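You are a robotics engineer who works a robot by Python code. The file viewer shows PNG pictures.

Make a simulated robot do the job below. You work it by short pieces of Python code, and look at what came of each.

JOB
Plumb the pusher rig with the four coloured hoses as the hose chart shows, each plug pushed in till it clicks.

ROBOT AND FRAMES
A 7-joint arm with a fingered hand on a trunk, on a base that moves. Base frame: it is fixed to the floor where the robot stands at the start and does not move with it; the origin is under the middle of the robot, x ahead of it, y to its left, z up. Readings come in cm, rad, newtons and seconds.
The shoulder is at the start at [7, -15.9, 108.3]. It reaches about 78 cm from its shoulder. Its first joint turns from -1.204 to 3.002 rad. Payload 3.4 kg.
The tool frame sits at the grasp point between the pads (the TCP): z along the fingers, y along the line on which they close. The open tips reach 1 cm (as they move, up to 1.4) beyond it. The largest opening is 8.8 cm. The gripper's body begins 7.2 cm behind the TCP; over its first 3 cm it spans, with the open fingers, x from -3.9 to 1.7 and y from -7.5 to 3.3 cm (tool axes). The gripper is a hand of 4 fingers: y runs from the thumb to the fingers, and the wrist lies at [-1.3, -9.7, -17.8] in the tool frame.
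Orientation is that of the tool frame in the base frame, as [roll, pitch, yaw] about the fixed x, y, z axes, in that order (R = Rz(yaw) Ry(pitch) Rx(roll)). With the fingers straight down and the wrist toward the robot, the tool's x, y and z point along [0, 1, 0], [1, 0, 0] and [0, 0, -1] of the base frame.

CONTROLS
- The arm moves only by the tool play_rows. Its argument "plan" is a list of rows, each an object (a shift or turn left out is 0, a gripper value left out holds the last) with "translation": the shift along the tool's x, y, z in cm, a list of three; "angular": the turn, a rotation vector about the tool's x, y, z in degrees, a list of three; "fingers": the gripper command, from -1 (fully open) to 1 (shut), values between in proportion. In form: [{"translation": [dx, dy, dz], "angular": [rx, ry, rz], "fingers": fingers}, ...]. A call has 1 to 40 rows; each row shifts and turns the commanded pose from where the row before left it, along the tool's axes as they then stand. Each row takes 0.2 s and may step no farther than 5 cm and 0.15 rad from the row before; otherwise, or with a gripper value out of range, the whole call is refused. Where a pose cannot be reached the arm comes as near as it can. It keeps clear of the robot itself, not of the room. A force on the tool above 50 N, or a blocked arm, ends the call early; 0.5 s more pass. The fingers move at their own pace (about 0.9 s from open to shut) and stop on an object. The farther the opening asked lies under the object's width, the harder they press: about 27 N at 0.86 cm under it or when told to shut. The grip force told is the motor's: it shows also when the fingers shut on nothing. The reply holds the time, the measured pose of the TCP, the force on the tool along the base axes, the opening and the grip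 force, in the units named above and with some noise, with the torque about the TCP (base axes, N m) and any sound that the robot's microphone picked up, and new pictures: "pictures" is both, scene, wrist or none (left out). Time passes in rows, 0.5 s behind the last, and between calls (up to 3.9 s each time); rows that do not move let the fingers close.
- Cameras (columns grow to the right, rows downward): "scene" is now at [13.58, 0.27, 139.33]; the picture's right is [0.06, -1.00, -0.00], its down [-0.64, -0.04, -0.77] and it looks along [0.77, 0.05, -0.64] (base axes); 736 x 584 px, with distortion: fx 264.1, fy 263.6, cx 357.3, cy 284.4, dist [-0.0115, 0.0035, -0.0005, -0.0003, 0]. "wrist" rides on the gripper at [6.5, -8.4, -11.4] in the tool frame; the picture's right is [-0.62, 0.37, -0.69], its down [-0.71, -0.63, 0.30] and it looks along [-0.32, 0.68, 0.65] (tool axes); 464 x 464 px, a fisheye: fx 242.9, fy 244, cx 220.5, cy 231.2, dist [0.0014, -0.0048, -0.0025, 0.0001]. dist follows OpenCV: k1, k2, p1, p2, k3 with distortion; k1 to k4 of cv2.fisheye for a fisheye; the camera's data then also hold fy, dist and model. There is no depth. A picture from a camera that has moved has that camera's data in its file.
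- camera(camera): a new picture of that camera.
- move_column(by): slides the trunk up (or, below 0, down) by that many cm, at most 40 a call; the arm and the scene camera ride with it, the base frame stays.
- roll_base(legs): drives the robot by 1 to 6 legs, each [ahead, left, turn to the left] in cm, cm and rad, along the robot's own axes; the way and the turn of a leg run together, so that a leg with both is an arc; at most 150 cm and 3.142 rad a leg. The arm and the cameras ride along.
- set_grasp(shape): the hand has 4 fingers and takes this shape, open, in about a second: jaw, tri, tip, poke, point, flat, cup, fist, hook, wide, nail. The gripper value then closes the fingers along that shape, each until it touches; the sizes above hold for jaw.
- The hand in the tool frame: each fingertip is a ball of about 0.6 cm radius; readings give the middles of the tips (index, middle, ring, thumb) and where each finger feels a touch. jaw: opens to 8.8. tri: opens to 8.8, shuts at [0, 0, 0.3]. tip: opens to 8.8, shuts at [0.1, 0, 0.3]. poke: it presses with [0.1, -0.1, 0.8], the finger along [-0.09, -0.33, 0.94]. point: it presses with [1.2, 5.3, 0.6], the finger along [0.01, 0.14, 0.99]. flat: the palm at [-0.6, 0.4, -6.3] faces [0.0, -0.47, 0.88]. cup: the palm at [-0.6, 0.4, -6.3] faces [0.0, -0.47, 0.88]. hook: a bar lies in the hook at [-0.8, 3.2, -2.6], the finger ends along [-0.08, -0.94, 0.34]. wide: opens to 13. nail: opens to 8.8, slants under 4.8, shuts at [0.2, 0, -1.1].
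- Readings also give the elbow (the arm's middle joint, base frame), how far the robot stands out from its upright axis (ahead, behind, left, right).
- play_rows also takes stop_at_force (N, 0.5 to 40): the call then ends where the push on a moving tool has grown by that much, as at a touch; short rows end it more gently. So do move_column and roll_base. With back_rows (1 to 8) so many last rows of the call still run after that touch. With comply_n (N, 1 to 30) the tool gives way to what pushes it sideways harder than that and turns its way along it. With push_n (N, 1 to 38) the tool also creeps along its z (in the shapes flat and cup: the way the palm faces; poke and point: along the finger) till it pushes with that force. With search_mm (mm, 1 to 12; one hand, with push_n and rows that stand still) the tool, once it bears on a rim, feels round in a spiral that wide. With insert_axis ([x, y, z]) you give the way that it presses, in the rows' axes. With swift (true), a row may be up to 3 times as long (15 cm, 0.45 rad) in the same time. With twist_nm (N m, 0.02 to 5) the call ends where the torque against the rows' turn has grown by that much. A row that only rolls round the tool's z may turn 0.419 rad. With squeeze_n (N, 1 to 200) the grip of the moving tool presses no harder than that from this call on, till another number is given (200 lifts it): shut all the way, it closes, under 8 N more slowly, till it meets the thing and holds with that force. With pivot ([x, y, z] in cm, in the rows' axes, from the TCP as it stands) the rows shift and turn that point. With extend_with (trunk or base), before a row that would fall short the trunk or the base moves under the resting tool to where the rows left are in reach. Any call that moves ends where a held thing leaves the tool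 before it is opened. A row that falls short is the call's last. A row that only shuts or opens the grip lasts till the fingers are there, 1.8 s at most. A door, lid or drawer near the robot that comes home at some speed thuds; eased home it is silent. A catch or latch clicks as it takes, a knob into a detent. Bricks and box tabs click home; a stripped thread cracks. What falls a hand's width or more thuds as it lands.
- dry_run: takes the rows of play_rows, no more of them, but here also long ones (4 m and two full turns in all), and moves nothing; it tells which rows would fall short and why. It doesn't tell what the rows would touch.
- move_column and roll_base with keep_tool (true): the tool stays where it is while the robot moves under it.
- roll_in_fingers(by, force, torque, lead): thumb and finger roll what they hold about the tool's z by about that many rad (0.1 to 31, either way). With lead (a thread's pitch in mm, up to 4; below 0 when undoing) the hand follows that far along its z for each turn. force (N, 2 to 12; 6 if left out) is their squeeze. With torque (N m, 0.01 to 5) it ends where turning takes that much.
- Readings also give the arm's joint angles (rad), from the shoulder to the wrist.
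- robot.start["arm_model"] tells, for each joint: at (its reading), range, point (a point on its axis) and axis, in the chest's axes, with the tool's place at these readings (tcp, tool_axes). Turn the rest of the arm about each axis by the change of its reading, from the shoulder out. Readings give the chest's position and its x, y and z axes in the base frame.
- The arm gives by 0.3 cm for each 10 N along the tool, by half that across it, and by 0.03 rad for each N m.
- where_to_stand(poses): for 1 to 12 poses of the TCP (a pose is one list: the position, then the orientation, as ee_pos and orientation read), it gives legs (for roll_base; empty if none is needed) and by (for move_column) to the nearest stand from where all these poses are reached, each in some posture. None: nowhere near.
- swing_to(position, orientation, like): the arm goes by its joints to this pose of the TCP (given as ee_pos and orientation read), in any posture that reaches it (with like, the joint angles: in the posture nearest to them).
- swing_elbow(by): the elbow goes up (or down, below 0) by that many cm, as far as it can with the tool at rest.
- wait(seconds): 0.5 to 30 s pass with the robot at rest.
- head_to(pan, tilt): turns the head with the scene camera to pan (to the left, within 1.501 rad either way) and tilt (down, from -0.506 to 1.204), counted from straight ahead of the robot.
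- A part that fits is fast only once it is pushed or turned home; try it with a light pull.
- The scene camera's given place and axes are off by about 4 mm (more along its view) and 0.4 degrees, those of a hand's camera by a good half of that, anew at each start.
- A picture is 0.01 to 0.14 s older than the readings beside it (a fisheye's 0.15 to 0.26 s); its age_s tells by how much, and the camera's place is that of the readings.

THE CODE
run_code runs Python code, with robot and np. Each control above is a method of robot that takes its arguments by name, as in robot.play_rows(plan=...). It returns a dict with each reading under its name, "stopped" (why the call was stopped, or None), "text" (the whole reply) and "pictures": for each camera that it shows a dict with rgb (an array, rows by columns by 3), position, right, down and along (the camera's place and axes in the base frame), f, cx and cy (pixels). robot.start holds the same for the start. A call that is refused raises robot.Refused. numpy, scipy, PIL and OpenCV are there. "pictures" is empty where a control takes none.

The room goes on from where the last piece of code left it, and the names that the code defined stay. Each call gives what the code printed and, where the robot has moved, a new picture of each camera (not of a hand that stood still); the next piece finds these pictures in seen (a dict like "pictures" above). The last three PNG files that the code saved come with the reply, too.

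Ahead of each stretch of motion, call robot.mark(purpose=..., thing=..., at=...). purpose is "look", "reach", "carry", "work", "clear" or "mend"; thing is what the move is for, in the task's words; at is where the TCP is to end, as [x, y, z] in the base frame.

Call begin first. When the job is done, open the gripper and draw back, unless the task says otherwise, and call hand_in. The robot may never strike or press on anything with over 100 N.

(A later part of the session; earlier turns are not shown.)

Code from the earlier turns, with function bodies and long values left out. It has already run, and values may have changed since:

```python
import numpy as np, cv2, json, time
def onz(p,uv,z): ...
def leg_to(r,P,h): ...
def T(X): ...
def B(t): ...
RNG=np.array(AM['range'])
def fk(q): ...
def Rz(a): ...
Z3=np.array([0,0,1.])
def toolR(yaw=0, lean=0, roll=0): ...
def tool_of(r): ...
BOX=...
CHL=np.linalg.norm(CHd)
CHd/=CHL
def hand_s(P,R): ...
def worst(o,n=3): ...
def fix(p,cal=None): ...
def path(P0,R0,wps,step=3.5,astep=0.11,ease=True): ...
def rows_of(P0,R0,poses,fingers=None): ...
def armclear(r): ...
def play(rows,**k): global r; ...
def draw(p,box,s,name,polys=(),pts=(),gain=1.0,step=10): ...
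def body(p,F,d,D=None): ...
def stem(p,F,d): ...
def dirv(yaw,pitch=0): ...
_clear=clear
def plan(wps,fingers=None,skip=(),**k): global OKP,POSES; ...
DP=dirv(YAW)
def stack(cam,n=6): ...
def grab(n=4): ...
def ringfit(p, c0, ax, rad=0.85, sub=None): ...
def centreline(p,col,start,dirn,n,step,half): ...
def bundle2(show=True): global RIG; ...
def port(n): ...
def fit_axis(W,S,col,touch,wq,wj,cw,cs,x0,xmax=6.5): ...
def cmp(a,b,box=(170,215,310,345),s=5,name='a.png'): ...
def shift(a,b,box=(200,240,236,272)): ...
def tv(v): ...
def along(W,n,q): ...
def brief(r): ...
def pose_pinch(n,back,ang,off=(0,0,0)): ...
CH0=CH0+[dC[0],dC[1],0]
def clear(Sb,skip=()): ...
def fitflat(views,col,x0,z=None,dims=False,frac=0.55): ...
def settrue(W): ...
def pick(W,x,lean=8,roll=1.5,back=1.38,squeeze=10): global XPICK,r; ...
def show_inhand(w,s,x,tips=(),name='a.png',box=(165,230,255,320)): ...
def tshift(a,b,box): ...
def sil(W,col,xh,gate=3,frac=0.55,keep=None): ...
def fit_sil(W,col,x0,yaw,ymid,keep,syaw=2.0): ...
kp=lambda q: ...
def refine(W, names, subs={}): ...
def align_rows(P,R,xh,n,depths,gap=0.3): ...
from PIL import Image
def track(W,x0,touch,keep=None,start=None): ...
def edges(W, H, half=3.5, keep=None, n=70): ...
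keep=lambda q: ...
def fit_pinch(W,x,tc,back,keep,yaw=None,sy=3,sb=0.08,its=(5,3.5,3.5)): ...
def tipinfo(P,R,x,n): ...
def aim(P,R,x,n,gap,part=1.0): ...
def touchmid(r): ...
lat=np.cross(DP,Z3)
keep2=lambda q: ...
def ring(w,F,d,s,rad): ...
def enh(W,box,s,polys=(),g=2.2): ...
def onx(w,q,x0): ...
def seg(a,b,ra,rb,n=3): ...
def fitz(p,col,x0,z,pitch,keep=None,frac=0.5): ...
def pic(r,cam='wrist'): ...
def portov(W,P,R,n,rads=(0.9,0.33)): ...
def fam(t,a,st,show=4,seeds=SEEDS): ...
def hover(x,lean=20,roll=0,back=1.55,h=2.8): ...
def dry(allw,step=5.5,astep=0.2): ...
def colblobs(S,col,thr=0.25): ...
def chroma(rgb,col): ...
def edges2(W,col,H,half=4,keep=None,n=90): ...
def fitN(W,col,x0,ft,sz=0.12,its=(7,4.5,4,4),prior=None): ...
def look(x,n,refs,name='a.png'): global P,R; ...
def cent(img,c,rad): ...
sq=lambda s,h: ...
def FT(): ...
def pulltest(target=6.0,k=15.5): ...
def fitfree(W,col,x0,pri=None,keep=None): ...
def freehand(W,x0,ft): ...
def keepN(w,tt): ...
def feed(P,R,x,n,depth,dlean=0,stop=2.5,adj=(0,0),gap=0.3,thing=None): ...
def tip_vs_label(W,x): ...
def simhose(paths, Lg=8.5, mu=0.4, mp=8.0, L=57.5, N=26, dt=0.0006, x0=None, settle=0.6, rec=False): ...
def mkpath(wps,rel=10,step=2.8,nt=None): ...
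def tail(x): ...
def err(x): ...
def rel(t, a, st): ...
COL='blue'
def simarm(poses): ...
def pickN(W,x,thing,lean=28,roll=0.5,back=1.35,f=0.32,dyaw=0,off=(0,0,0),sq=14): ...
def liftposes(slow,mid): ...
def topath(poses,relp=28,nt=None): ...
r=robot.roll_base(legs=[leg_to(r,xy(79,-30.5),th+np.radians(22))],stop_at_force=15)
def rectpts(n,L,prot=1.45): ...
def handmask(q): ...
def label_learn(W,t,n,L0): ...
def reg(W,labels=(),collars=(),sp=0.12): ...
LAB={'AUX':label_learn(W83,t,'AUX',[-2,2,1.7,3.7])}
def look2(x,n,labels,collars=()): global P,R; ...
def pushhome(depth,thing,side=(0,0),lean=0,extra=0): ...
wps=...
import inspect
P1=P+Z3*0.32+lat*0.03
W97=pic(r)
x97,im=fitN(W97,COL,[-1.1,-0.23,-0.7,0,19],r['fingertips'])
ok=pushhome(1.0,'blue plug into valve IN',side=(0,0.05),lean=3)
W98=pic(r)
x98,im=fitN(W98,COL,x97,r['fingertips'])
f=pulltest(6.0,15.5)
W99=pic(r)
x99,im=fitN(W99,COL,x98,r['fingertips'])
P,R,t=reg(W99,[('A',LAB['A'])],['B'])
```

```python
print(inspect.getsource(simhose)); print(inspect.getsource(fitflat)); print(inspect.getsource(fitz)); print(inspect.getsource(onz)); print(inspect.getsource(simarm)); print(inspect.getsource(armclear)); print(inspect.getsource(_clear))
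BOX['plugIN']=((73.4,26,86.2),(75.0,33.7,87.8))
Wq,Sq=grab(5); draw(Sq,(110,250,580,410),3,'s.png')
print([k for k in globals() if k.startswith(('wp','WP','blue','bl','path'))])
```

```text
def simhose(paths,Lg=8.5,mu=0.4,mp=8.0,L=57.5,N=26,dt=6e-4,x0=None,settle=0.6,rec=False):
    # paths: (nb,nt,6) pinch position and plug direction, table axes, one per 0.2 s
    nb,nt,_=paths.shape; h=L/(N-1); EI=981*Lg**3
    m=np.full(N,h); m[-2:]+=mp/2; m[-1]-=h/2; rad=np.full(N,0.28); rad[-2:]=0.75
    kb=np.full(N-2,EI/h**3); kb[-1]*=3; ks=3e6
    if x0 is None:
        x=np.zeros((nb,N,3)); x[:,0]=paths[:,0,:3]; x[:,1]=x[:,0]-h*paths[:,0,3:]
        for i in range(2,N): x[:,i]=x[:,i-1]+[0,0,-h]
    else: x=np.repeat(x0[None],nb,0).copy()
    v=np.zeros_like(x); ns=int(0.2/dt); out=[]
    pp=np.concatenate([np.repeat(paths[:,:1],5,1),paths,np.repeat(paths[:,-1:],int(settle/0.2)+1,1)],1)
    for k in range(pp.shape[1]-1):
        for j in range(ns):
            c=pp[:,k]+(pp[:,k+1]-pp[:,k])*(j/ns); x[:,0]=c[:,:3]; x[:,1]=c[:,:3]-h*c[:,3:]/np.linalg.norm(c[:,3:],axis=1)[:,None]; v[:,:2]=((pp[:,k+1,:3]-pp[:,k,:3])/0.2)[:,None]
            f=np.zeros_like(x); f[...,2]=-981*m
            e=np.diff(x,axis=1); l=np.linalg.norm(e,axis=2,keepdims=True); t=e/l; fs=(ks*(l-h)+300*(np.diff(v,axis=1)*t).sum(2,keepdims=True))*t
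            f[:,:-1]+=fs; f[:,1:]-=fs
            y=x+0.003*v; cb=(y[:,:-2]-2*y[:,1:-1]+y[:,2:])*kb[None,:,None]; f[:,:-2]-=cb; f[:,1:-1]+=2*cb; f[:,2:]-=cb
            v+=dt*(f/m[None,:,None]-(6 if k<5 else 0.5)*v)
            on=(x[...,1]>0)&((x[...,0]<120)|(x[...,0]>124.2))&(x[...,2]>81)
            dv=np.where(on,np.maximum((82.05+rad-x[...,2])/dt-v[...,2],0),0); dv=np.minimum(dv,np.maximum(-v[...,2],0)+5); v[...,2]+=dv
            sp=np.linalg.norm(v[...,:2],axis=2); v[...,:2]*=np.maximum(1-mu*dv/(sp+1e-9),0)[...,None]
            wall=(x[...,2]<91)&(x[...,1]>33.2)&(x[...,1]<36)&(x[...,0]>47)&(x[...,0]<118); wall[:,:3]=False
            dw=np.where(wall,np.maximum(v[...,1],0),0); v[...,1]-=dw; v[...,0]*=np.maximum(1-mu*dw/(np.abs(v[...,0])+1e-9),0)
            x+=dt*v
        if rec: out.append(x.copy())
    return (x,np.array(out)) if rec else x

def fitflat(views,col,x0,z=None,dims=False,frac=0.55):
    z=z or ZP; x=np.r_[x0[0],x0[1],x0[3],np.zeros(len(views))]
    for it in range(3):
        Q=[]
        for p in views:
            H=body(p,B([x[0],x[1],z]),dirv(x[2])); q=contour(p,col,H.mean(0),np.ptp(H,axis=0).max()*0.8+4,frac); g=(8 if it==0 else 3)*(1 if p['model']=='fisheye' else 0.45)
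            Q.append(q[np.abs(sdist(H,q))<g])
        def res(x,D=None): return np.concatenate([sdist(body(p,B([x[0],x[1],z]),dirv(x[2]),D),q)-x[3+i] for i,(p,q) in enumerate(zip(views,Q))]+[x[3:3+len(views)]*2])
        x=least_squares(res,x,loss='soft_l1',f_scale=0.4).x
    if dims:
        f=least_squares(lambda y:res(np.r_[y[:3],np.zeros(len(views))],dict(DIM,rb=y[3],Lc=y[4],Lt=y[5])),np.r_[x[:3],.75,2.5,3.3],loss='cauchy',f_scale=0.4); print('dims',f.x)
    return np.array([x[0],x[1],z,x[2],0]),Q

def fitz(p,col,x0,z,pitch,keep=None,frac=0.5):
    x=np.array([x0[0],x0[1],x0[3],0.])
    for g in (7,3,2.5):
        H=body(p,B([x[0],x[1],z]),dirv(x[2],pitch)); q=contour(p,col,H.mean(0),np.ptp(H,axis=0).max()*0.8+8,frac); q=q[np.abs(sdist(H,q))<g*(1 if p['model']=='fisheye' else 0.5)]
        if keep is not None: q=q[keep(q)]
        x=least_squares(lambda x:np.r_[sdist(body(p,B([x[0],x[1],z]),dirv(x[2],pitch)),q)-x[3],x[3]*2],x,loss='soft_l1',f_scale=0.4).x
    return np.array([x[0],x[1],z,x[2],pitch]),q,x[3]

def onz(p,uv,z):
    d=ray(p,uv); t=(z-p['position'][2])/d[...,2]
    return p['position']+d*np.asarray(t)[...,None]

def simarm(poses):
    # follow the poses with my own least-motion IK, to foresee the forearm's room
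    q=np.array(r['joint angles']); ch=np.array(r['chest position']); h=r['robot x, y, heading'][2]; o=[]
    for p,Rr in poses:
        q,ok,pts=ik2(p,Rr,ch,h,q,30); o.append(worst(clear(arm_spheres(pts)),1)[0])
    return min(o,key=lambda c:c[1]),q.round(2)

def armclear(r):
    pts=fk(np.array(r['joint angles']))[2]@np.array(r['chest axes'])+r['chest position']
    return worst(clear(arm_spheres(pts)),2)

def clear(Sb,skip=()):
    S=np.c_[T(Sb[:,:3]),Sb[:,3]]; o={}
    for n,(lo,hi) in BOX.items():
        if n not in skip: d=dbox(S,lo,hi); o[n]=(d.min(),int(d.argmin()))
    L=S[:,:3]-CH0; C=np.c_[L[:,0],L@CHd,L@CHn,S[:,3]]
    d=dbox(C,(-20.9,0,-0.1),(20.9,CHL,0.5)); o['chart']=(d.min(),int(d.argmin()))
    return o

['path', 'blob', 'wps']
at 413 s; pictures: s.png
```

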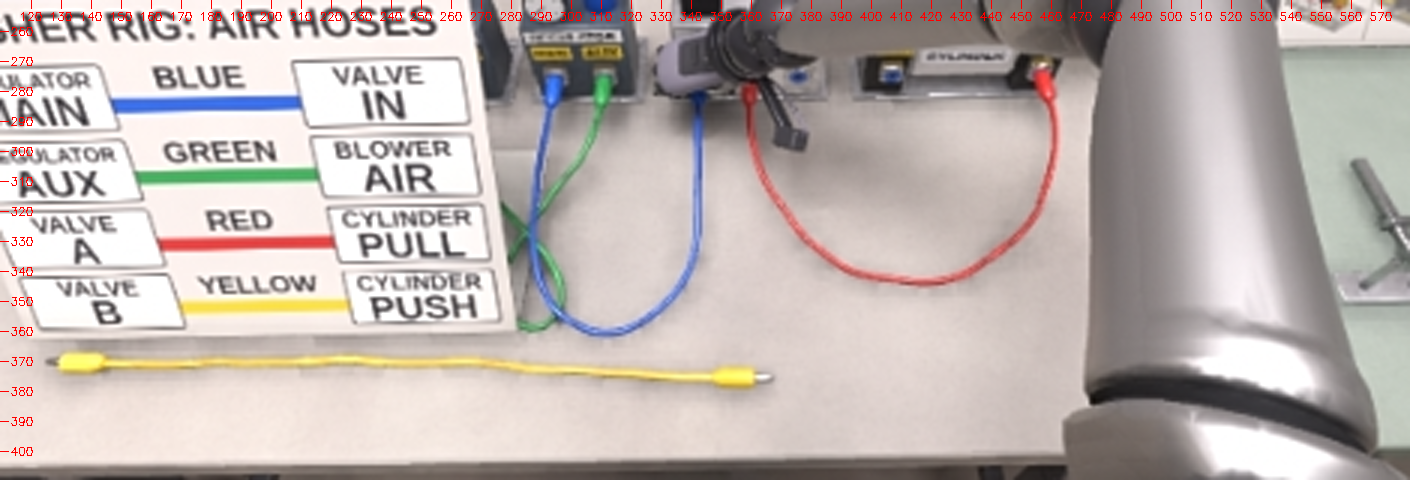

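```python
COL='yellow'
ps=fix(Sq)
xY,q,_=fitz(ps,'yellow',[78.6,5.3,82.82,-4,0],82.82,0); print(xY.round(2),len(q))
for nm,px in dict(blue_bot=(311,360.5),green_bot=(287,359),chartc=(282,360),red_bot=(417,344),red_l=(380,328),red_r=(450,327),ytail=(130,370),ymid=(270,370.5),ymid2=(311,373.5),edge=(350,404),edge2=(450,403)).items():
    print(nm,T(onz(ps,np.array(px,float),82.3)).round(1))
t,Rg=hover(xY,lean=28,h=3.2); print(t)
P,R=tool_of(r); tw=T(P-R[:,2]*3.5)
print(T(P),tw)
rows=plan([(tw,R),((75,24,93),(60,28,0)),((76.5,11,91),(12,28,0)),(t,Rg)],fingers=0.32,skip=('plugIN','fIN'),step=3.2,astep=0.11)
print(simarm(POSES))
```

```text
[78.67  4.95 82.82 -2.26  0.  ] 47
blue_bot [66.   9.4 82.3]
green_bot [59.7  9.9 82.3]
chartc [58.4  9.7 82.3]
red_bot [94.1 13.2 82.3]
red_l [84.5 18.3 82.3]
red_r [104.2  18.   82.3]
ytail [20.   8.  82.3]
ymid [55.8  7.  82.3]
ymid2 [66.2  5.9 82.3]
edge [75.9 -1.5 82.3]
edge2 [99.3 -2.  82.3]
[77.854  4.977 85.063]
[73.991 33.056 85.77 ] [73.682 31.486 88.882]
18 rows; min hand clearance (('plugA', 1.1, 45), 0) every row is in reach
(('coils', 10.5, 15), array([ 3.05, -1.43,  0.69,  2.24,  1.11, -0.17,  0.31]))
at 413 s; pictures: scene, wrist
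```

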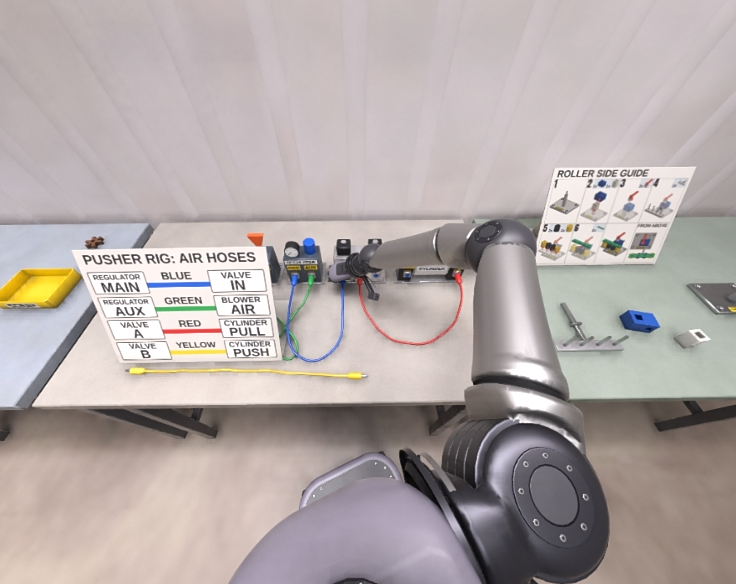

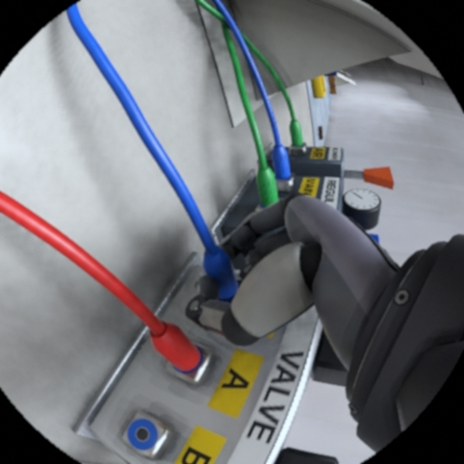

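```python
pts=fk(np.array(r['joint angles']))[2]@np.array(r['chest axes'])+r['chest position']; print(T(pts).round(1))
print([ (j['range']) for j in robot.start['arm_model']['joints']] if 'joints' in robot.start['arm_model'] else robot.start['arm_model'].keys())
print(wps)
print(CH0,T(CH0),CHd,CHL)
```

```text
[[ 84.7 -19.9 118.9]
 [ 90.9 -17.4 118.9]
 [ 93.8  -9.6 120.1]
 [ 98.6   9.5 120.9]
 [ 94.1  16.4 115.6]
 [ 81.9  25.7 102.9]
 [ 79.   27.8  98.7]]
dict_keys(['at', 'range', 'point', 'axis', 'slides', 'tcp', 'tool_axes'])
[(array([93.779, 28.705, 84.52 ]), (57, 29, 0)), (array([87. , 27.5, 90.5]), (70, 34, -1)), (array([75.282, 29.636, 91.872]), array([[-0.697, -0.518,  0.496],
       [-0.468,  0.853,  0.233],
       [-0.543, -0.07 , -0.837]]))]
[37.453  9.806 82.2  ] [-12.403  -2.076  82.2  ] [0.    0.494 0.87 ] 30.475440932002936
at 413 s; pictures: none, as the robot has not moved
```

```python
print(RNG.round(2))
SH=np.array([90.9,-17.4,118.9]); WR=np.array([-1.3,-9.7,-17.8])
def wr(t,a): 
    w=T(B(t)+toolR(*a)@WR); return w.round(0),round(float(np.linalg.norm(w-SH)),1)
pre=[(tw,R),((75,24,93),(60,28,0)),((76.5,11,91),(12,28,0)),(t,Rg)]
print(wr(t,(-2,28,0)))
cands={
'a':[((90,6,88),(5,35,0)),((105,8,93),(20,45,0)),((118,14,105),(45,60,0)),((120,22,125),(75,80,0)),((114,24,143),(95,90,0))],
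'b':[((90,6,88),(10,35,0)),((105,8,93),(40,45,0)),((116,12,105),(80,60,0)),((118,16,125),(110,80,0)),((114,18,143),(115,90,0))],
'c':[((90,7,88),(10,35,0)),((103,12,96),(35,50,0)),((110,20,112),(60,70,0)),((112,26,130),(80,85,0)),((112,27,143),(88,90,0))],
}
for k,c in cands.items():
    print(k,[wr(*w)[1] for w in c]); 
    try: dry(pre+c,step=7,astep=0.25)
    except Exception as e: print(e)
```

```text
[[-1.15  2.97]
 [-0.4   2.57]
 [-2.57  2.57]
 [ 0.03  2.51]
 [-2.86  2.86]
 [-2.01  2.01]
 [-3.    3.  ]]
(array([ 70.,  -4., 101.]), 30.0)
a [22.2, 18.6, 27.7, 40.9, 49.2]
20 would fall short: row 9, 10, 11, 12, 13, 14, 15, 16, 17, 18, 19, 20 (row 9: joint 4 at its end (1 is at the shoulder); short by 1.9 cm and 0.017 rad; another posture of the arm reaches the last pose; with extend_with the robot looks for a place from which the  [90.  6. 88.]
b [21.5, 19.8, 34.9, 48.0, 52.4]
20 would fall short: row 9, 10, 11, 12, 13, 14, 15, 16, 17, 18, 19, 20 (row 9: joint 4 at its end (1 is at the shoulder); short by 3.2 cm and 0.052 rad; another posture of the arm reaches the last pose; with extend_with the robot looks for a place from which the  [90.  6. 88.]
c [22.0, 19.0, 26.7, 39.4, 47.4]
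19 would fall short: row 9, 10, 11, 12, 13, 14, 15, 16, 17, 18, 19 (row 9: joint 4 at its end (1 is at the shoulder); short by 1.6 cm and 0.035 rad; another posture of the arm reaches the last pose; with extend_with the robot looks for a place from which the rows [89.  7. 88.]
at 413 s; pictures: scene, wrist
```

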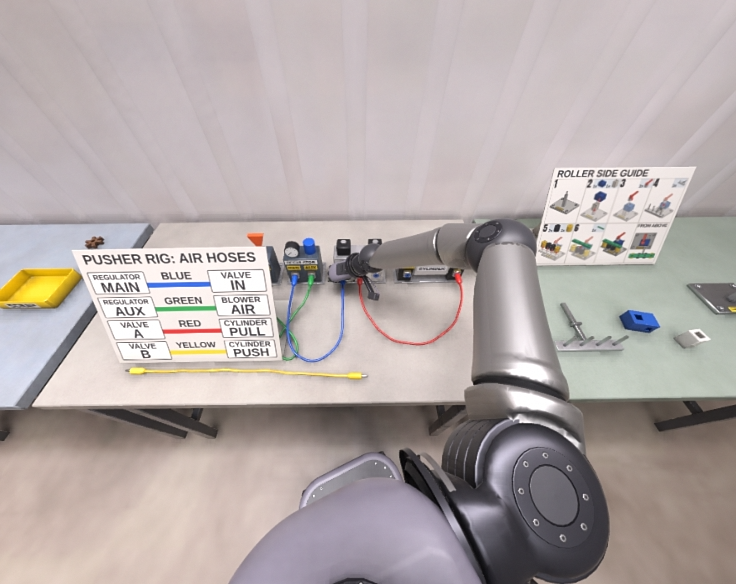

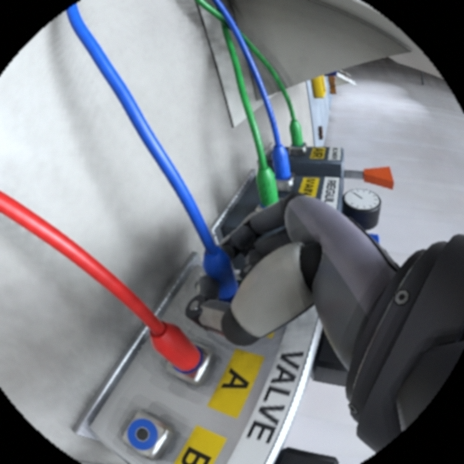

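```python
import time
def lay(ut,vt,um,vm,zt=143):
    return [((ut,vt,zt),(100,90,0)),((ut-0.25*(ut-um),vt+0.2*(vm-vt),132),(98,82,0)),((ut-0.65*(ut-um),vt+0.7*(vm-vt),117),(94,68,0)),((um,vm,101),(90,48,0)),((0.5*(um+84.3),28.5,92),(89,33,0)),((84.1,31.6,85.8),(89,24,0)),((84.1,33.4,85.8),(89,24,0))]
fam_=[(ut,vt,um,vm) for ut in (102,108,114) for vt in (14,19,25) for um,vm in ((86,22),(78,20),(86,27))]
pp=[mkpath(lay(*f),rel=18) for f in fam_]; nt=max(len(p) for p in pp); pp=np.array([mkpath(lay(*f),rel=18,nt=nt) for f in fam_]); print(pp.shape)
t0=time.time(); res={}
for Lg,mu in ((10.5,0.12),(11,0.2)):
    res[(Lg,mu)]=simhose(pp,Lg=Lg,mu=mu,settle=1.2); print(time.time()-t0)
for i,f in enumerate(fam_): print(f,*[tail(res[k][i])[0] for k in res])
```

```text
(27, 31, 6)
numpy/linalg/_linalg.py:2828: RuntimeWarning: overflow encountered in multiply
  s = (x.conj() * x).real
numpy/linalg/_linalg.py:2829: RuntimeWarning: overflow encountered in reduce
  return sqrt(add.reduce(s, axis=axis, keepdims=keepdims))
code152:16: RuntimeWarning: invalid value encountered in multiply
  e=np.diff(x,axis=1); l=np.linalg.norm(e,axis=2,keepdims=True); t=e/l; fs=(ks*(l-h)+300*(np.diff(v,axis=1)*t).sum(2,keepdims=True))*t
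6.659148216247559
15.565768003463745
(102, 14, 86, 22) [nan nan nan nan] [nan nan nan nan]
(102, 14, 78, 20) [nan nan nan nan] [nan nan nan nan]
(102, 14, 86, 27) [nan nan nan nan] [nan nan nan nan]
(102, 19, 86, 22) [nan nan nan nan] [nan nan nan nan]
(102, 19, 78, 20) [nan nan nan nan] [nan nan nan nan]
(102, 19, 86, 27) [nan nan nan nan] [nan nan nan nan]
(102, 25, 86, 22) [nan nan nan nan] [nan nan nan nan]
(102, 25, 78, 20) [nan nan nan nan] [nan nan nan nan]
(102, 25, 86, 27) [nan nan nan nan] [nan nan nan nan]
(108, 14, 86, 22) [nan nan nan nan] [nan nan nan nan]
(108, 14, 78, 20) [nan nan nan nan] [nan nan nan nan]
(108, 14, 86, 27) [nan nan nan nan] [nan nan nan nan]
(108, 19, 86, 22) [nan nan nan nan] [nan nan nan nan]
(108, 19, 78, 20) [nan nan nan nan] [nan nan nan nan]
(108, 19, 86, 27) [nan nan nan nan] [nan nan nan nan]
(108, 25, 86, 22) [nan nan nan nan] [nan nan nan nan]
(108, 25, 78, 20) [nan nan nan nan] [nan nan nan nan]
(108, 25, 86, 27) [nan nan nan nan] [nan nan nan nan]
(114, 14, 86, 22) [nan nan nan nan] [nan nan nan nan]
(114, 14, 78, 20) [nan nan nan nan] [nan nan nan nan]
(114, 14, 86, 27) [nan nan nan nan] [nan nan nan nan]
(114, 19, 86, 22) [nan nan nan nan] [nan nan nan nan]
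(114, 19, 78, 20) [nan nan nan nan] [nan nan nan nan]
(114, 19, 86, 27) [nan nan nan nan] [nan nan nan nan]
(114, 25, 86, 22) [nan nan nan nan] [nan nan nan nan]
(114, 25, 78, 20) [nan nan nan nan] [nan nan nan nan]
(114, 25, 86, 27) [nan nan nan nan] [nan nan nan nan]
at 413 s; pictures: none, as the robot has not moved
```

```python
t0=time.time(); res={}
for Lg,mu in ((10.5,0.12),(11,0.2)):
    res[(Lg,mu)]=simhose(pp,Lg=Lg,mu=mu,settle=1.2,dt=3e-4); print(time.time()-t0)
for i,f in enumerate(fam_): print(f,*[tail(res[k][i])[0] for k in res])
```

```text
11.539178133010864
22.272645235061646
(102, 14, 86, 22) [126.5   4.8  -3.9   4.8] [126.   11.4  15.1   8.1]
(102, 14, 78, 20) [124.    4.4  -1.8   4.4] [120.8  10.7  19.    6. ]
(102, 14, 86, 27) [117.2  -3.3 -26.3  -3.3] [123.9  -2.5 -23.1  -2.5]
(102, 19, 86, 22) [128.2  17.3  18.3  12. ] [124.1  24.5  36.4  12.3]
(102, 19, 78, 20) [126.7  10.1   5.7   9. ] [121.2  17.9  31.6   8.6]
(102, 19, 86, 27) [128.5  10.5   5.    9.6] [126.6  17.9  27.   10.8]
(102, 25, 86, 22) [127.1  28.4  34.3  15.6] [123.5  27.1  42.1  13. ]
(102, 25, 78, 20) [127.9  18.6  18.8  12.8] [120.3  25.5  45.   11. ]
(102, 25, 86, 27) [128.2  25.9  32.   15.3] [122.   32.8  54.9  14.7]
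(108, 14, 86, 22) [127.5   8.6   3.3   8.1] [126.   12.7  18.    8.5]
(108, 14, 78, 20) [124.2   0.1 -14.    0.1] [121.2   9.8  17.6   5.6]
(108, 14, 86, 27) [127.2   5.   -5.5   5. ] [126.8   9.1   8.1   7.6]
(108, 19, 86, 22) [128.2  17.9  19.3  12.2] [124.   22.8  34.1  11.6]
(108, 19, 78, 20) [126.1   9.4   5.7   8.3] [121.4  16.5  29.7   8.1]
(108, 19, 86, 27) [129.1  14.4  11.5  11.7] [126.6  19.7  30.2  11.5]
(108, 25, 86, 22) [125.6  27.   32.6  15.2] [121.9  30.3  50.6  13.5]
(108, 25, 78, 20) [127.6  16.9  16.5  12. ] [120.5  23.7  42.6  10.3]
(108, 25, 86, 27) [128.3  25.8  31.6  15.3] [123.6  30.3  45.9  14.4]
(114, 14, 86, 22) [127.9   9.3   3.8   8.7] [126.8  12.2  15.8   8.7]
(114, 14, 78, 20) [125.    6.1   0.7   6.1] [122.4  10.   15.8   6.1]
(114, 14, 86, 27) [128.    7.   -2.6   7. ] [127.5   9.7   7.6   8.3]
(114, 19, 86, 22) [128.5  15.4  14.7  11.6] [125.8  19.8  31.6  11.1]
(114, 19, 78, 20) [126.8  10.2   5.2   9.1] [122.4  16.   27.2   8.1]
(114, 19, 86, 27) [129.1  14.6  12.   11.7] [128.   17.4  22.9  11.5]
(114, 25, 86, 22) [127.7  25.4  32.1  14.7] [123.5  27.6  41.4  13.3]
(114, 25, 78, 20) [127.5  16.4  15.7  11.8] [121.3  23.4  42.7  10.4]
(114, 25, 86, 27) [128.9  24.8  29.2  15.3] [125.6  27.3  41.7  14.1]
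at 413 s; pictures: none, as the robot has not moved
```

```python
def lay2(ut,vt,u1,u2,um,vm):
    return [((ut,vt,143),(95,90,0)),((ut-1,vt,139),(95,88,0)),((u1,vt-0.5,129),(94,78,0)),((u2,vt-1,116),(92,66,0)),((um,vm,100),(90,48,0)),((0.45*um+0.55*84.3,28,91.5),(89,33,0)),((84.1,31.6,85.8),(89,24,0)),((84.1,33.4,85.8),(89,24,0))]
fam2=[(ut,vt,u1,u2,um,vm) for ut in (113,116) for vt in (25,) for u1,u2,um,vm in ((105,92,78,20),(100,87,78,22),(98,84,74,20),(100,88,82,24),(96,80,70,18))]
pp=[mkpath(lay2(*f),rel=18) for f in fam2]; nt=max(len(p) for p in pp); pp=np.array([mkpath(lay2(*f),rel=18,nt=nt) for f in fam2]); print(pp.shape)
res={}
for Lg,mu in ((10.5,0.12),(11,0.2),(10,0.3)):
    res[(Lg,mu)]=simhose(pp,Lg=Lg,mu=mu,settle=1.2,dt=3e-4,rec=True)
for i,f in enumerate(fam2):
    s=[]
    for k,(x,o) in res.items():
        e=o[:,i,-1]; d=o[:,i,-1]-o[:,i,-2]; pit=np.degrees(np.arcsin(d[:,2]/np.linalg.norm(d,axis=1))); j=np.argmax(e[:,0]>119.5)
        s.append(f'{tail(x[i])[0]} umax {e[:,0].max():.0f} zmin {e[:,2].min():.1f} pit@gap {pit[j] if j else 0:.0f}')
    print(f,' | '.join(s))
import matplotlib; matplotlib.use('Agg'); import matplotlib.pyplot as plt
```

```text
(10, 36, 6)
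(113, 25, 105, 92, 78, 20) [127.8  19.3  20.2  12.9] umax 128 zmin 79.9 pit@gap -33 | [123.   25.8  43.7  12. ] umax 123 zmin 81.2 pit@gap -0 | [116.4  24.7  56.    8.7] umax 117 zmin 82.8 pit@gap 0
(113, 25, 100, 87, 78, 22) [127.8  20.7  22.4  13.4] umax 128 zmin 80.8 pit@gap 3 | [122.3  23.1  39.7  10.6] umax 122 zmin 81.7 pit@gap 3 | [115.9  24.7  63.3   8.4] umax 117 zmin 82.8 pit@gap 0
(113, 25, 98, 84, 74, 20) [125.9   9.3   5.8   8.2] umax 126 zmin 81.4 pit@gap 3 | [121.3  20.9  37.9   9.5] umax 121 zmin 82.8 pit@gap 3 | [115.1  24.6  55.7   8.4] umax 116 zmin 82.8 pit@gap 0
(113, 25, 100, 88, 82, 24) [127.5  18.6  21.7  12.1] umax 127 zmin 80.3 pit@gap 3 | [123.3  24.9  41.9  11.8] umax 123 zmin 81.0 pit@gap 3 | [118.   22.1  57.2   7.9] umax 118 zmin 82.8 pit@gap 0
(113, 25, 96, 80, 70, 18) [126.7  10.1   5.4   9.1] umax 127 zmin 82.1 pit@gap 3 | [121.1  16.3  28.8   8.1] umax 121 zmin 82.8 pit@gap 3 | [114.9  24.6  54.5   8.5] umax 115 zmin 82.8 pit@gap 0
(116, 25, 105, 92, 78, 20) [127.3  15.3  14.3  11.2] umax 127 zmin 79.7 pit@gap -31 | [122.6  21.9  38.   10.2] umax 123 zmin 79.8 pit@gap -5 | [118.7  24.7  48.2   9.7] umax 119 zmin 82.8 pit@gap 0
(116, 25, 100, 87, 78, 22) [127.6  18.1  18.6  12.4] umax 128 zmin 79.1 pit@gap -34 | [122.5  21.6  37.   10.2] umax 123 zmin 81.1 pit@gap 3 | [119.3  24.3  48.8   9.8] umax 120 zmin 82.8 pit@gap 4
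(116, 25, 98, 84, 74, 20) [126.2  10.7   8.1   8.9] umax 126 zmin 81.4 pit@gap 3 | [121.4  20.   36.2   9.2] umax 121 zmin 82.8 pit@gap 3 | [118.2  25.4  50.    9.9] umax 118 zmin 82.8 pit@gap 0
(116, 25, 100, 88, 82, 24) [127.6  17.1  19.1  11.6] umax 128 zmin 80.0 pit@gap 3 | [123.5  21.7  36.4  10.6] umax 124 zmin 81.0 pit@gap 3 | [117.8  24.6  61.5   9. ] umax 118 zmin 82.8 pit@gap 0
(116, 25, 96, 80, 70, 18) [126.7  10.    5.2   9. ] umax 127 zmin 81.3 pit@gap -35 | [121.1  17.   30.    8.4] umax 121 zmin 82.8 pit@gap 3 | [115.   24.4  54.    8.4] umax 117 zmin 82.8 pit@gap 0
Traceback (most recent call last):
  File "code188", line 14, in <module>
    import matplotlib; matplotlib.use('Agg'); import matplotlib.pyplot as plt
    ^^^^^^^^^^^^^^^^^
ModuleNotFoundError: No module named 'matplotlib'
at 413 s; pictures: none, as the robot has not moved
```

```python
def dryw(wps):
    P,R=tool_of(r); ps=[(B(t),toolR(*a) if len(np.shape(a))==1 else a) for t,a in wps]
    d=robot.dry_run(plan=rows_of(P,R,ps)); t=d['text'].split('fingertips')[0].strip(); print(len(ps),t[:330]); return t.startswith('every')
up1=[((83,6,85),(2,31,-15)),((92,8,86.5),(10,35,-28)),((104,9,90),(22,42,-28)),((115,11,99),(45,54,-20)),((120,16,115),(70,70,-8)),((118,21,131),(88,83,0)),((113,25,143),(95,90,0))]
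print([wr(*w)[1] for w in up1])
dn1=lay2(113,25,98,84,74,20)[1:-2]+[((84.1,29.5,90),(89,26,0)),((84.1,31.6,85.8),(89,24,0))]
print([wr(*w)[1] for w in dn1])
dryw(pre+[((77.8,5,82.3),(-2,28,0))]+up1+dn1)
```

```text
[28.7, 27.7, 24.0, 24.3, 35.4, 44.4, 49.1]
[46.7, 34.6, 26.8, 26.7, 38.5, 42.0, 45.9]
19 would fall short: row 9, 10, 11, 12, 13, 14, 15, 16, 17 (row 9: joint 4 at its end (1 is at the shoulder); short by 12.8 cm and 0.489 rad; another posture of the arm reaches the last pose; with extend_with the robot looks for a place from which the rows are in reach)
at 413 s; pictures: scene, wrist
```

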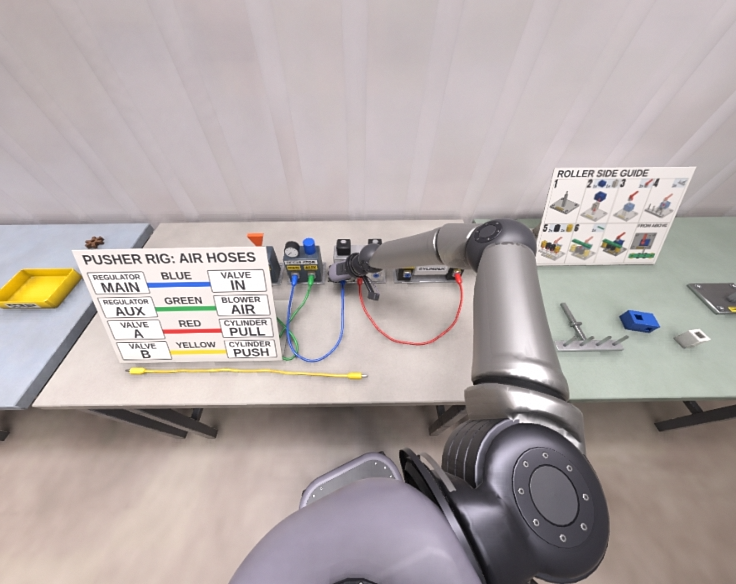

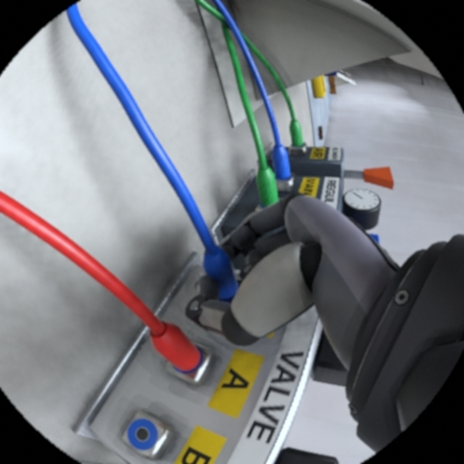

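```python
import io,contextlib
def dryst(wps,st,first=None):
    P,R=tool_of(r); ps=[(B(t),toolR(*a) if len(np.shape(a))==1 else a) for t,a in (first or [])]+[(B(rel(t,a,st)[0]),rel(t,a,st)[1]) for t,a in wps]
    d=robot.dry_run(plan=rows_of(P,R,ps)); t=d['text'].split('fingertips')[0].strip(); print(st,len(ps),t[:230]); return t.startswith('every')
up2=[((84,6,85.5),(3,32,-8)),((93,7.5,87.5),(14,37,-16)),((105,9,92),(32,46,-16)),((115,12,101),(55,58,-10)),((119,17,116),(75,72,-4)),((117,22,131),(88,83,0)),((113,25,143),(95,90,0))]
first=[(tw,R),((74.5,27,92),(78,28,0))]
tailp=[((93.6,29.5,90),(89,26,0)),((93.6,33.4,85.8),(89,24,0))]
for st in ((78.7,-36,21.9),(78.7,-38,21.9),(78.7,-40,21.9),(76,-38,10),(72,-38,10)):
    SH=np.array([st[0],st[1],118.9])+np.r_[Rz(np.radians(st[2]))[:2,:2]@np.array([16.0,7.1]),0]
    w=[((76.5,11,91),(25,28,0)),(t,Rg),((77.8,5,82.3),(-2,28,0))]+up2+dn1+[((84.1,33.4,85.8),(89,24,0)),((90,27,92),(80,28,0)),((121,20,86),(30,28,0)),((121,20,82),(30,28,0)),((110,22,92),(55,30,0))]+tailp
    print([wr(*x)[1] for x in w if len(np.shape(x[1]))==1]); dryst(w,st,first)
```

```text
[30.5, 34.6, 30.9, 28.2, 25.2, 29.9, 39.7, 47.4, 52.5, 50.3, 39.3, 32.7, 32.5, 44.3, 47.8, 51.6, 53.3, 43.6, 45.7, 47.3, 41.8, 49.3, 54.6]
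(78.7, -36, 21.9) 26 every row is in reach
[32.0, 35.8, 32.4, 29.9, 26.9, 31.2, 40.9, 48.5, 53.7, 51.6, 40.9, 34.7, 34.4, 46.2, 49.8, 53.5, 55.2, 45.5, 47.1, 48.6, 43.5, 51.2, 56.4]
(78.7, -38, 21.9) 26 every row is in reach
[33.5, 37.0, 33.8, 31.6, 28.7, 32.6, 42.1, 49.8, 55.0, 52.9, 42.6, 36.6, 36.3, 48.2, 51.7, 55.4, 57.1, 47.5, 48.5, 50.0, 45.1, 53.1, 58.3]
(78.7, -40, 21.9) 26 would fall short: row 26 (row 26: the arm is stretched; short by 0.9 cm and 0.0 rad; the last pose is in reach with the trunk moved by -5.0 cm; with extend_with the robot looks for a place from which the rows are in reach)
[34.0, 37.3, 34.3, 32.3, 29.5, 33.4, 42.9, 50.6, 55.7, 53.6, 43.4, 37.4, 37.0, 48.9, 52.5, 56.1, 57.8, 48.3, 49.3, 50.8, 45.9, 53.9, 59.1]
(76, -38, 10) 26 would fall short: row 26 (row 26: the arm is stretched; short by 1.9 cm and 0.017 rad; the last pose is in reach with the trunk moved by -10.0 cm; with extend_with the robot looks for a place from which the rows are in reach)
[32.2, 35.2, 32.8, 31.8, 30.7, 36.3, 46.0, 53.4, 58.2, 56.2, 45.2, 38.0, 36.5, 49.0, 52.9, 56.5, 58.2, 49.1, 51.8, 53.2, 48.1, 55.0, 60.1]
(72, -38, 10) 26 would fall short: row 12, 20, 26 (row 12: the arm is stretched; short by 1.2 cm and 0.017 rad; no clear posture reaches the last pose from here; it does with the base 10.0 cm ahead and 0.0 to the left; it does with the tool turned
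at 413 s; pictures: scene, wrist
```

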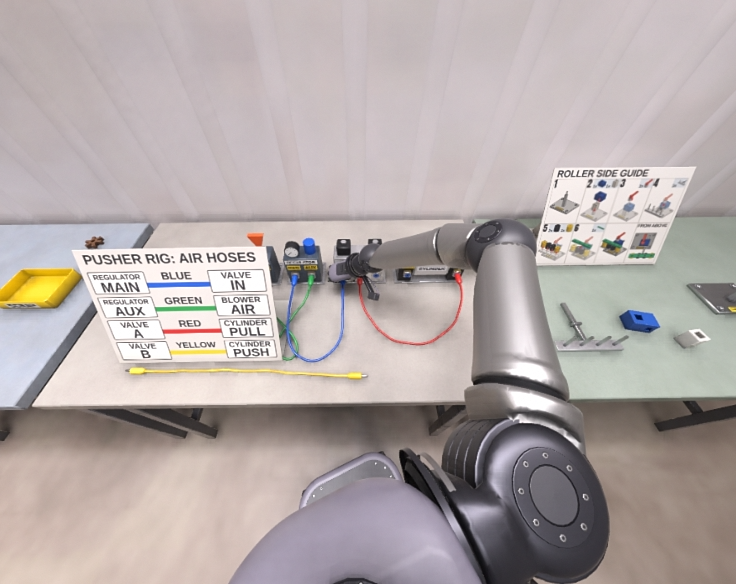

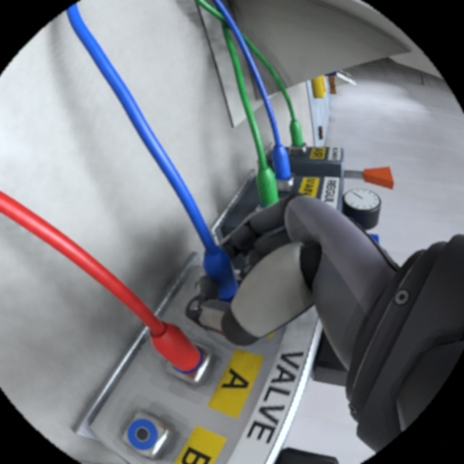

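```python
P,R=tool_of(r); P1=P+DP*0.2-lat*0.0
w=path(P1,R,[(P1-R[:,2]*3.5,R),(B((74.6,28.5,92)),toolR(80,28,0))],step=2.2,astep=0.1)
rows=rows_of(P,R,[(P1,R)],1.0)+[{'fingers':0.5}]+rows_of(P1,R,w,0.5)
for q in rows[-2:]: q['fingers']=0.32
txt=robot.dry_run(plan=rows)['text']; print(txt[:60],len(rows),[worst(clear(hand_s(p,Rr),('plugIN','fIN')),1) for p,Rr in w])
if txt.startswith('every'):
    robot.mark(purpose='clear',thing='blue plug in valve IN',at=w[-1][0].tolist())
    play(rows,pictures='wrist')
```

```text
every row is in reach
fingertips at the last pose, as now be 7 [[('plugA', 1.0, 45)], [('plugA', 2.0, 45)], [('plugA', 3.2, 45)], [('plugA', 4.2, 45)], [('plugA', 4.5, 45)]]
t 415.6 | TCP [74.53 28.27 92.06] F(u,v,z) [-1.1 -0.8  0.2] mean None open 2.82 grip 0.0
  q [2.255, 0.311, 0.037, 1.831, -0.956, 0.346, -0.461] elbow [ 91.   6. 133.] base [ 78.7 -30. ] 21.8 chest z 119.06
   fingertips: [[0.15, 2.18, -1.01], [-0.66, -0.34, -3.97], [-2.04, -0.6, -4.71], [0.14, -2.05, -1.11]]
at 416 s; pictures: scene, wrist
```

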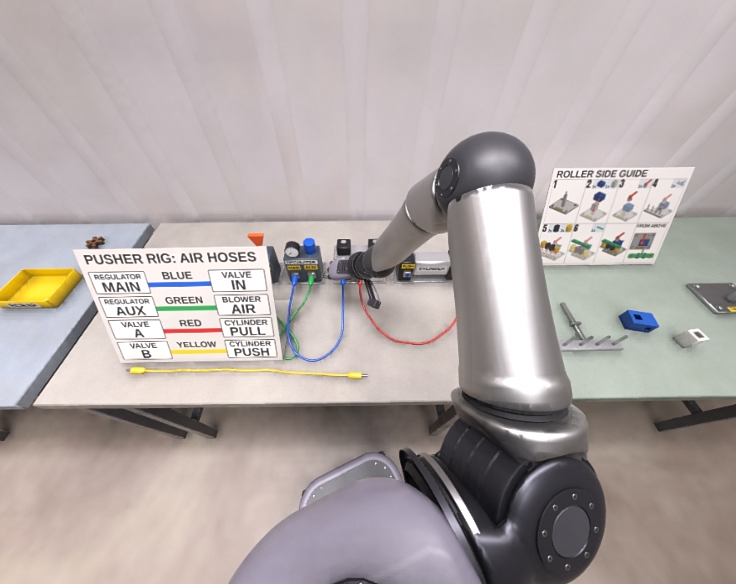

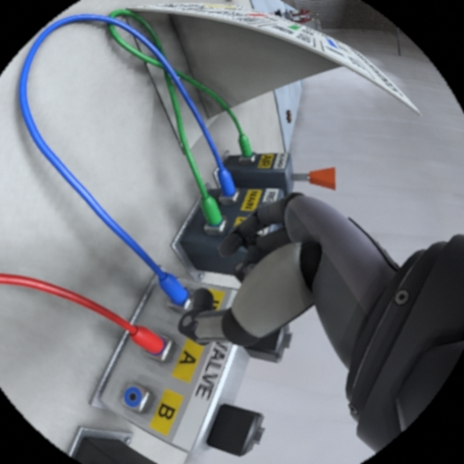

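```python
W100,S100=grab(4)
Pc,Rc,tt=reg(W100,[],['B'])
print('A',LAB['A']); LA=label_learn(W100,tt,'A',LAB['A']); LAB['B']=label_learn(W100,tt,'B',LAB['A'])
robot.mark(purpose='reach',thing='right plug of the yellow hose',at=B(t).tolist())
x,y,h=r['robot x, y, heading']; leg=leg_to(r,B([78.7,-36,0])[:2],h); print(leg)
r=robot.roll_base(legs=[leg]); brief(r)
Sq=stack('scene',3); xY2,q,_=fitz(fix(Sq),'yellow',xY,82.82,0); print(xY2.round(2),len(q))
t,Rg=hover((xY+xY2)/2,lean=28,h=3.2)
rows=plan([((76.3,12,91),(30,28,0)),(t,Rg)],fingers=0.32,step=3.2,astep=0.12)
if OKP: play(rows)
W101,S101=grab(3); x101,q,_=fitz(fix(W101),'yellow',xY,82.82,0); print(x101.round(2),len(q))
pw=fix(W101); Hh=body(pw,B(x101[:3]),dirv(x101[3])); c=Hh.mean(0)
draw(W101,(c[0]-55,c[1]-55,c[0]+55,c[1]+55),6,'a.png',[Hh,stem(pw,B(x101[:3]),dirv(x101[3]))],q)
```

```text
pose correction [-0.1   0.05  0.04] []
A [-1.95   1.843  1.666  3.451]
label A [-1.6   1.86  1.72  3.52] 90
label B [-1.86  1.98  1.7   3.5 ] 90
[-5.531343094078739, 2.2469099127023684, 0.0]
t 416.9 | TCP [74.49 22.16 92.15] F(u,v,z) [-0.3 -0.8 -0.1] mean None open 2.82 grip 0.1
  q [2.255, 0.311, 0.037, 1.831, -0.956, 0.342, -0.461] elbow [ 90.   0. 134.] base [ 78.4 -35.9] 21.7 chest z 118.79
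   fingertips: [[0.15, 2.18, -1.01], [-0.66, -0.34, -3.97], [-2.04, -0.6, -4.71], [0.14, -2.05, -1.11]]
[78.64  4.92 82.82 -2.7   0.  ] 45
14 rows; min hand clearance (('table', 3.3, 45), 13) every row is in reach
t 421.6 | TCP [77.97  5.14 85.05] F(u,v,z) [ 0.2  0.2 -0.3] mean None open 2.82 grip 0.1
  q [2.08, -0.166, 0.337, 2.103, 1.319, 1.002, -0.778] elbow [ 77.  -2. 130.] base [ 78.4 -35.9] 21.7 chest z 119.0
   fingertips: [[0.15, 2.18, -1.01], [-0.66, -0.34, -3.97], [-2.04, -0.6, -4.71], [0.14, -2.05, -1.11]]
[78.38  5.03 82.82 -2.08  0.  ] 145
at 422 s; pictures: scene, wrist, a.png
```

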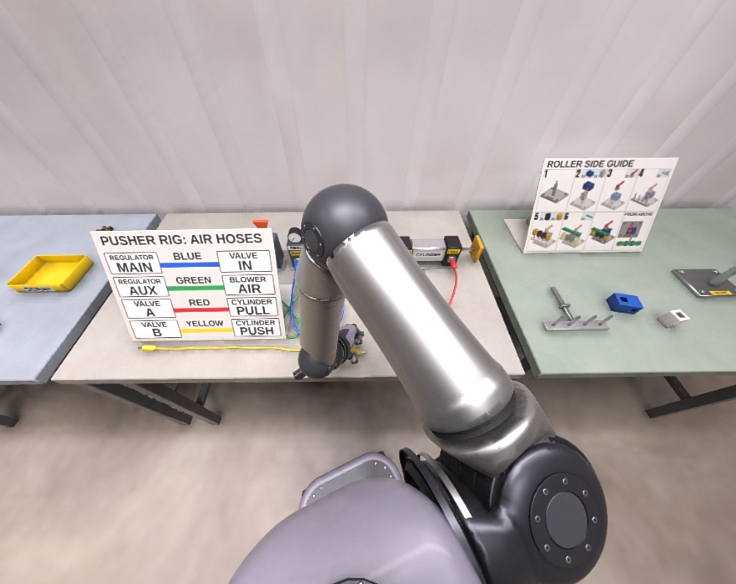

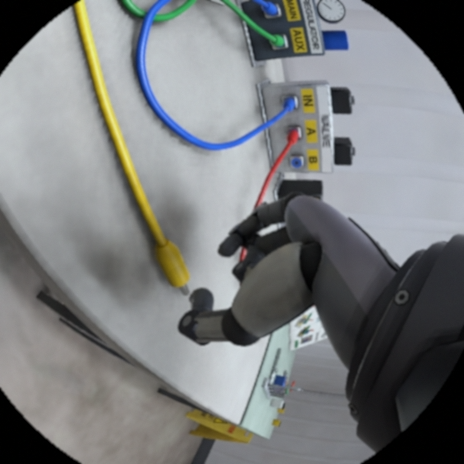

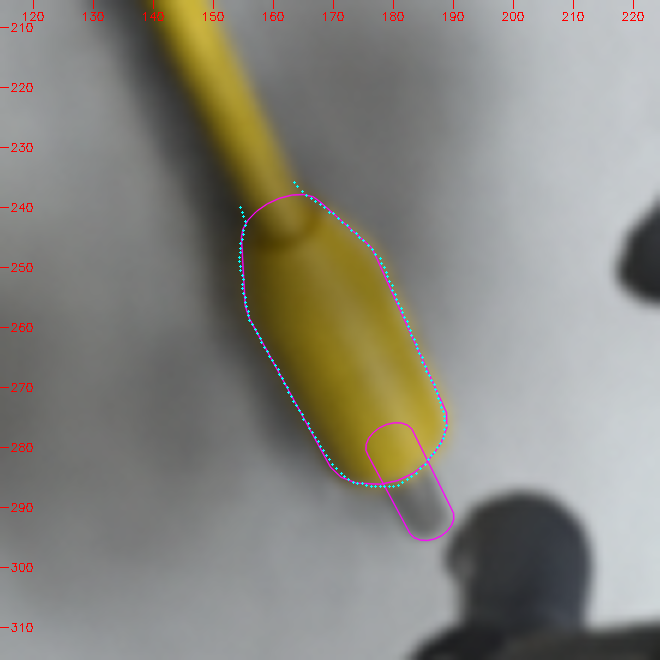

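```python
ok=dryw([((77.8,5,82.3),(-2,28,0))]+up2+dn1+[((84.1,33.4,85.8),(89,24,0))])
if ok:
    if pickN(W101,x101,'right plug of the yellow hose',lean=28,back=1.5,sq=14):
        W102=pic(r); x102,im=fitN(W102,COL,[-1.1,-0.2,-0.5,0,28],r['fingertips']); Image.fromarray(im).save('a.png')
```

```text
16 every row is in reach
12 [('chart', 15.0, 18), ('plugAUX', 15.8, 27)] every row is in reach

t 424.3 | TCP [77.68  4.87 81.84] F(u,v,z) [ 0.   0.2 -0.3] mean None open 3.04 grip 0.1
  q [1.937, -0.134, 0.34, 2.028, 1.236, 1.072, -0.733] elbow [ 77.  -1. 126.] base [ 78.4 -35.9] 21.7 chest z 119.06
   fingertips: [[0.06, 2.14, -1.12], [-0.66, -0.34, -3.97], [-2.04, -0.6, -4.71], [0.15, -2.28, -1.1]]
   stopped in row 10: the force on the tool changed by as much as was asked; the commanded pose now lies on the row's line, as far along as the tool got
ball z 82.80
t 427.2 | TCP [77.71  4.89 81.82] F(u,v,z) [-0.4  1.3  1.8] mean [0.1 0.1 2.8] open 0.92 grip 14.0
  q [1.936, -0.133, 0.339, 2.026, 1.234, 1.072, -0.73] elbow [ 77.  -1. 126.] base [ 78.4 -35.9] 21.7 chest z 119.06
   fingertips: [[0.28, 0.93, -1.1], [-0.69, -0.19, -4.81], [-2.14, -0.38, -5.48], [0.17, -1.36, -1.2]]
   touch: [[0.32, 0.62, -0.95], -, -, [0.2, -1.07, -1.22]]
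x [-1.21 -0.38 -0.51 -6.7  23.17] tip [-2.58 -0.54  0.08] back 1.58 axis-mid [0.01 0.   0.02] rms 0.27 56
at 427 s; pictures: scene, wrist, a.png
```

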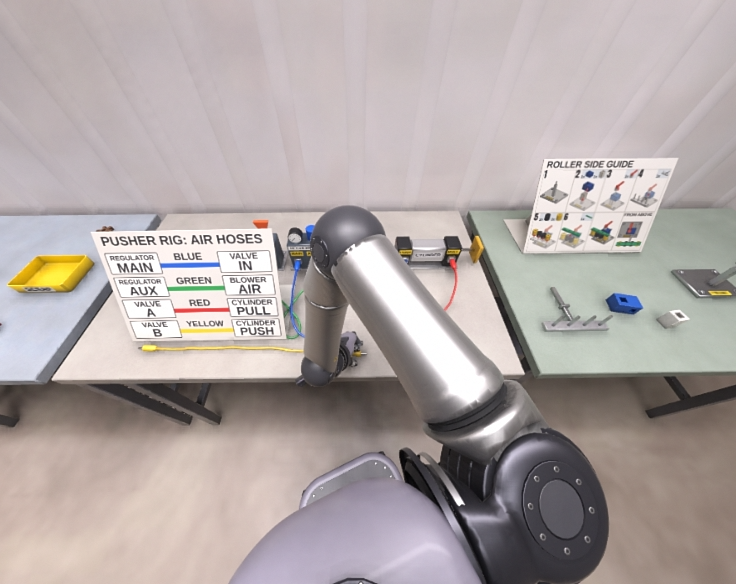

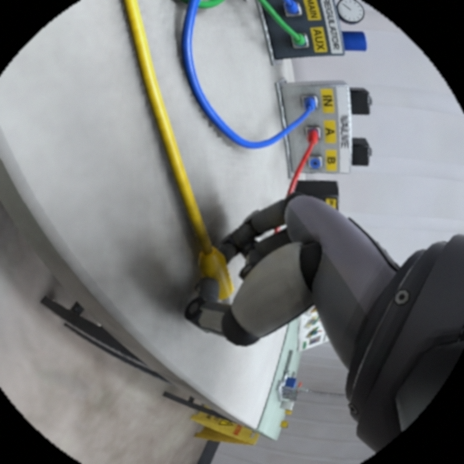

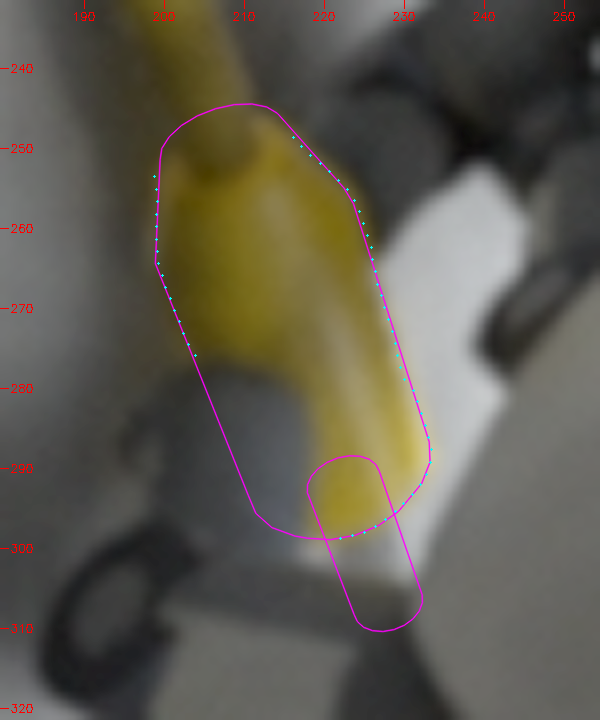

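```python
Sq=stack('scene',4); ps=fix(Sq); draw(Sq,(430,220,640,390),6,'s.png')
N=26; s=np.linspace(0,1,N); x0=np.c_[76.9-57.4*s,np.interp(76.9-57.4*s,[19.5,40,55.8,66.2,76.9],[8,7.7,7.0,5.9,5.05]),np.full(N,82.33)]; x0[:2,2]=82.8; x0[-2:,2]=82.8
start=[((77.7,4.9,81.85),(-2,28,0)),((78.6,4.9,83.6),(-2,29,0))]
up2=[((84,5.6,85.5),(2,32,-6)),((93,7,87.5),(12,37,-16)),((105,9,92),(32,46,-16)),((115,12,101),(55,58,-10)),((119,17,116),(75,72,-4)),((117,22,131),(88,83,0)),((113,25,143),(95,90,0))]
p1=mkpath(start+up2,rel=24)[None]; print(p1.shape)
for Lg,mu in ((10.5,0.12),(11,0.2)):
    x,o=simhose(p1,Lg=Lg,mu=mu,x0=x0,settle=2.0,dt=3e-4,rec=True); o=o[:,0]
    def md(c): 
        d=np.linalg.norm(o[...,:2]-c,axis=2)+np.maximum(o[...,2]-85,0); return round(float(d.min()),1)
    print('chart',md([58.4,9.7]),'blue',md([66,9.4]),'red',md([94,13.2]),md([104,18]),'vmin',o[...,1].min().round(1))
    print(o[5::2,-1].round(0).tolist())
```

```text
(1, 35, 6)
chart 3.3 blue 3.7 red 8.6 6.3 vmin 1.5
[[20.0, 8.0, 83.0], [25.0, 8.0, 83.0], [30.0, 8.0, 83.0], [36.0, 7.0, 83.0], [42.0, 7.0, 83.0], [48.0, 6.0, 83.0], [55.0, 5.0, 83.0], [62.0, 4.0, 83.0], [68.0, 3.0, 83.0], [74.0, 2.0, 83.0], [81.0, 2.0, 83.0], [87.0, 2.0, 83.0], [93.0, 4.0, 83.0], [97.0, 5.0, 83.0], [101.0, 7.0, 83.0], [106.0, 11.0, 83.0], [116.0, 22.0, 84.0], [117.0, 27.0, 86.0], [110.0, 17.0, 86.0], [114.0, 21.0, 85.0], [117.0, 26.0, 86.0], [110.0, 19.0, 86.0], [113.0, 19.0, 85.0]]
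chart 3.2 blue 3.7 red 7.0 5.2 vmin 2.9
[[20.0, 8.0, 83.0], [25.0, 8.0, 83.0], [30.0, 8.0, 83.0], [36.0, 7.0, 83.0], [42.0, 7.0, 83.0], [48.0, 6.0, 83.0], [55.0, 5.0, 83.0], [61.0, 4.0, 83.0], [68.0, 4.0, 83.0], [73.0, 3.0, 83.0], [79.0, 3.0, 83.0], [86.0, 4.0, 83.0], [91.0, 5.0, 83.0], [94.0, 6.0, 83.0], [99.0, 8.0, 83.0], [104.0, 11.0, 83.0], [117.0, 22.0, 84.0], [118.0, 27.0, 86.0], [108.0, 17.0, 86.0], [115.0, 21.0, 85.0], [118.0, 26.0, 86.0], [110.0, 19.0, 86.0], [113.0, 20.0, 85.0]]
at 427 s; pictures: s.png
```

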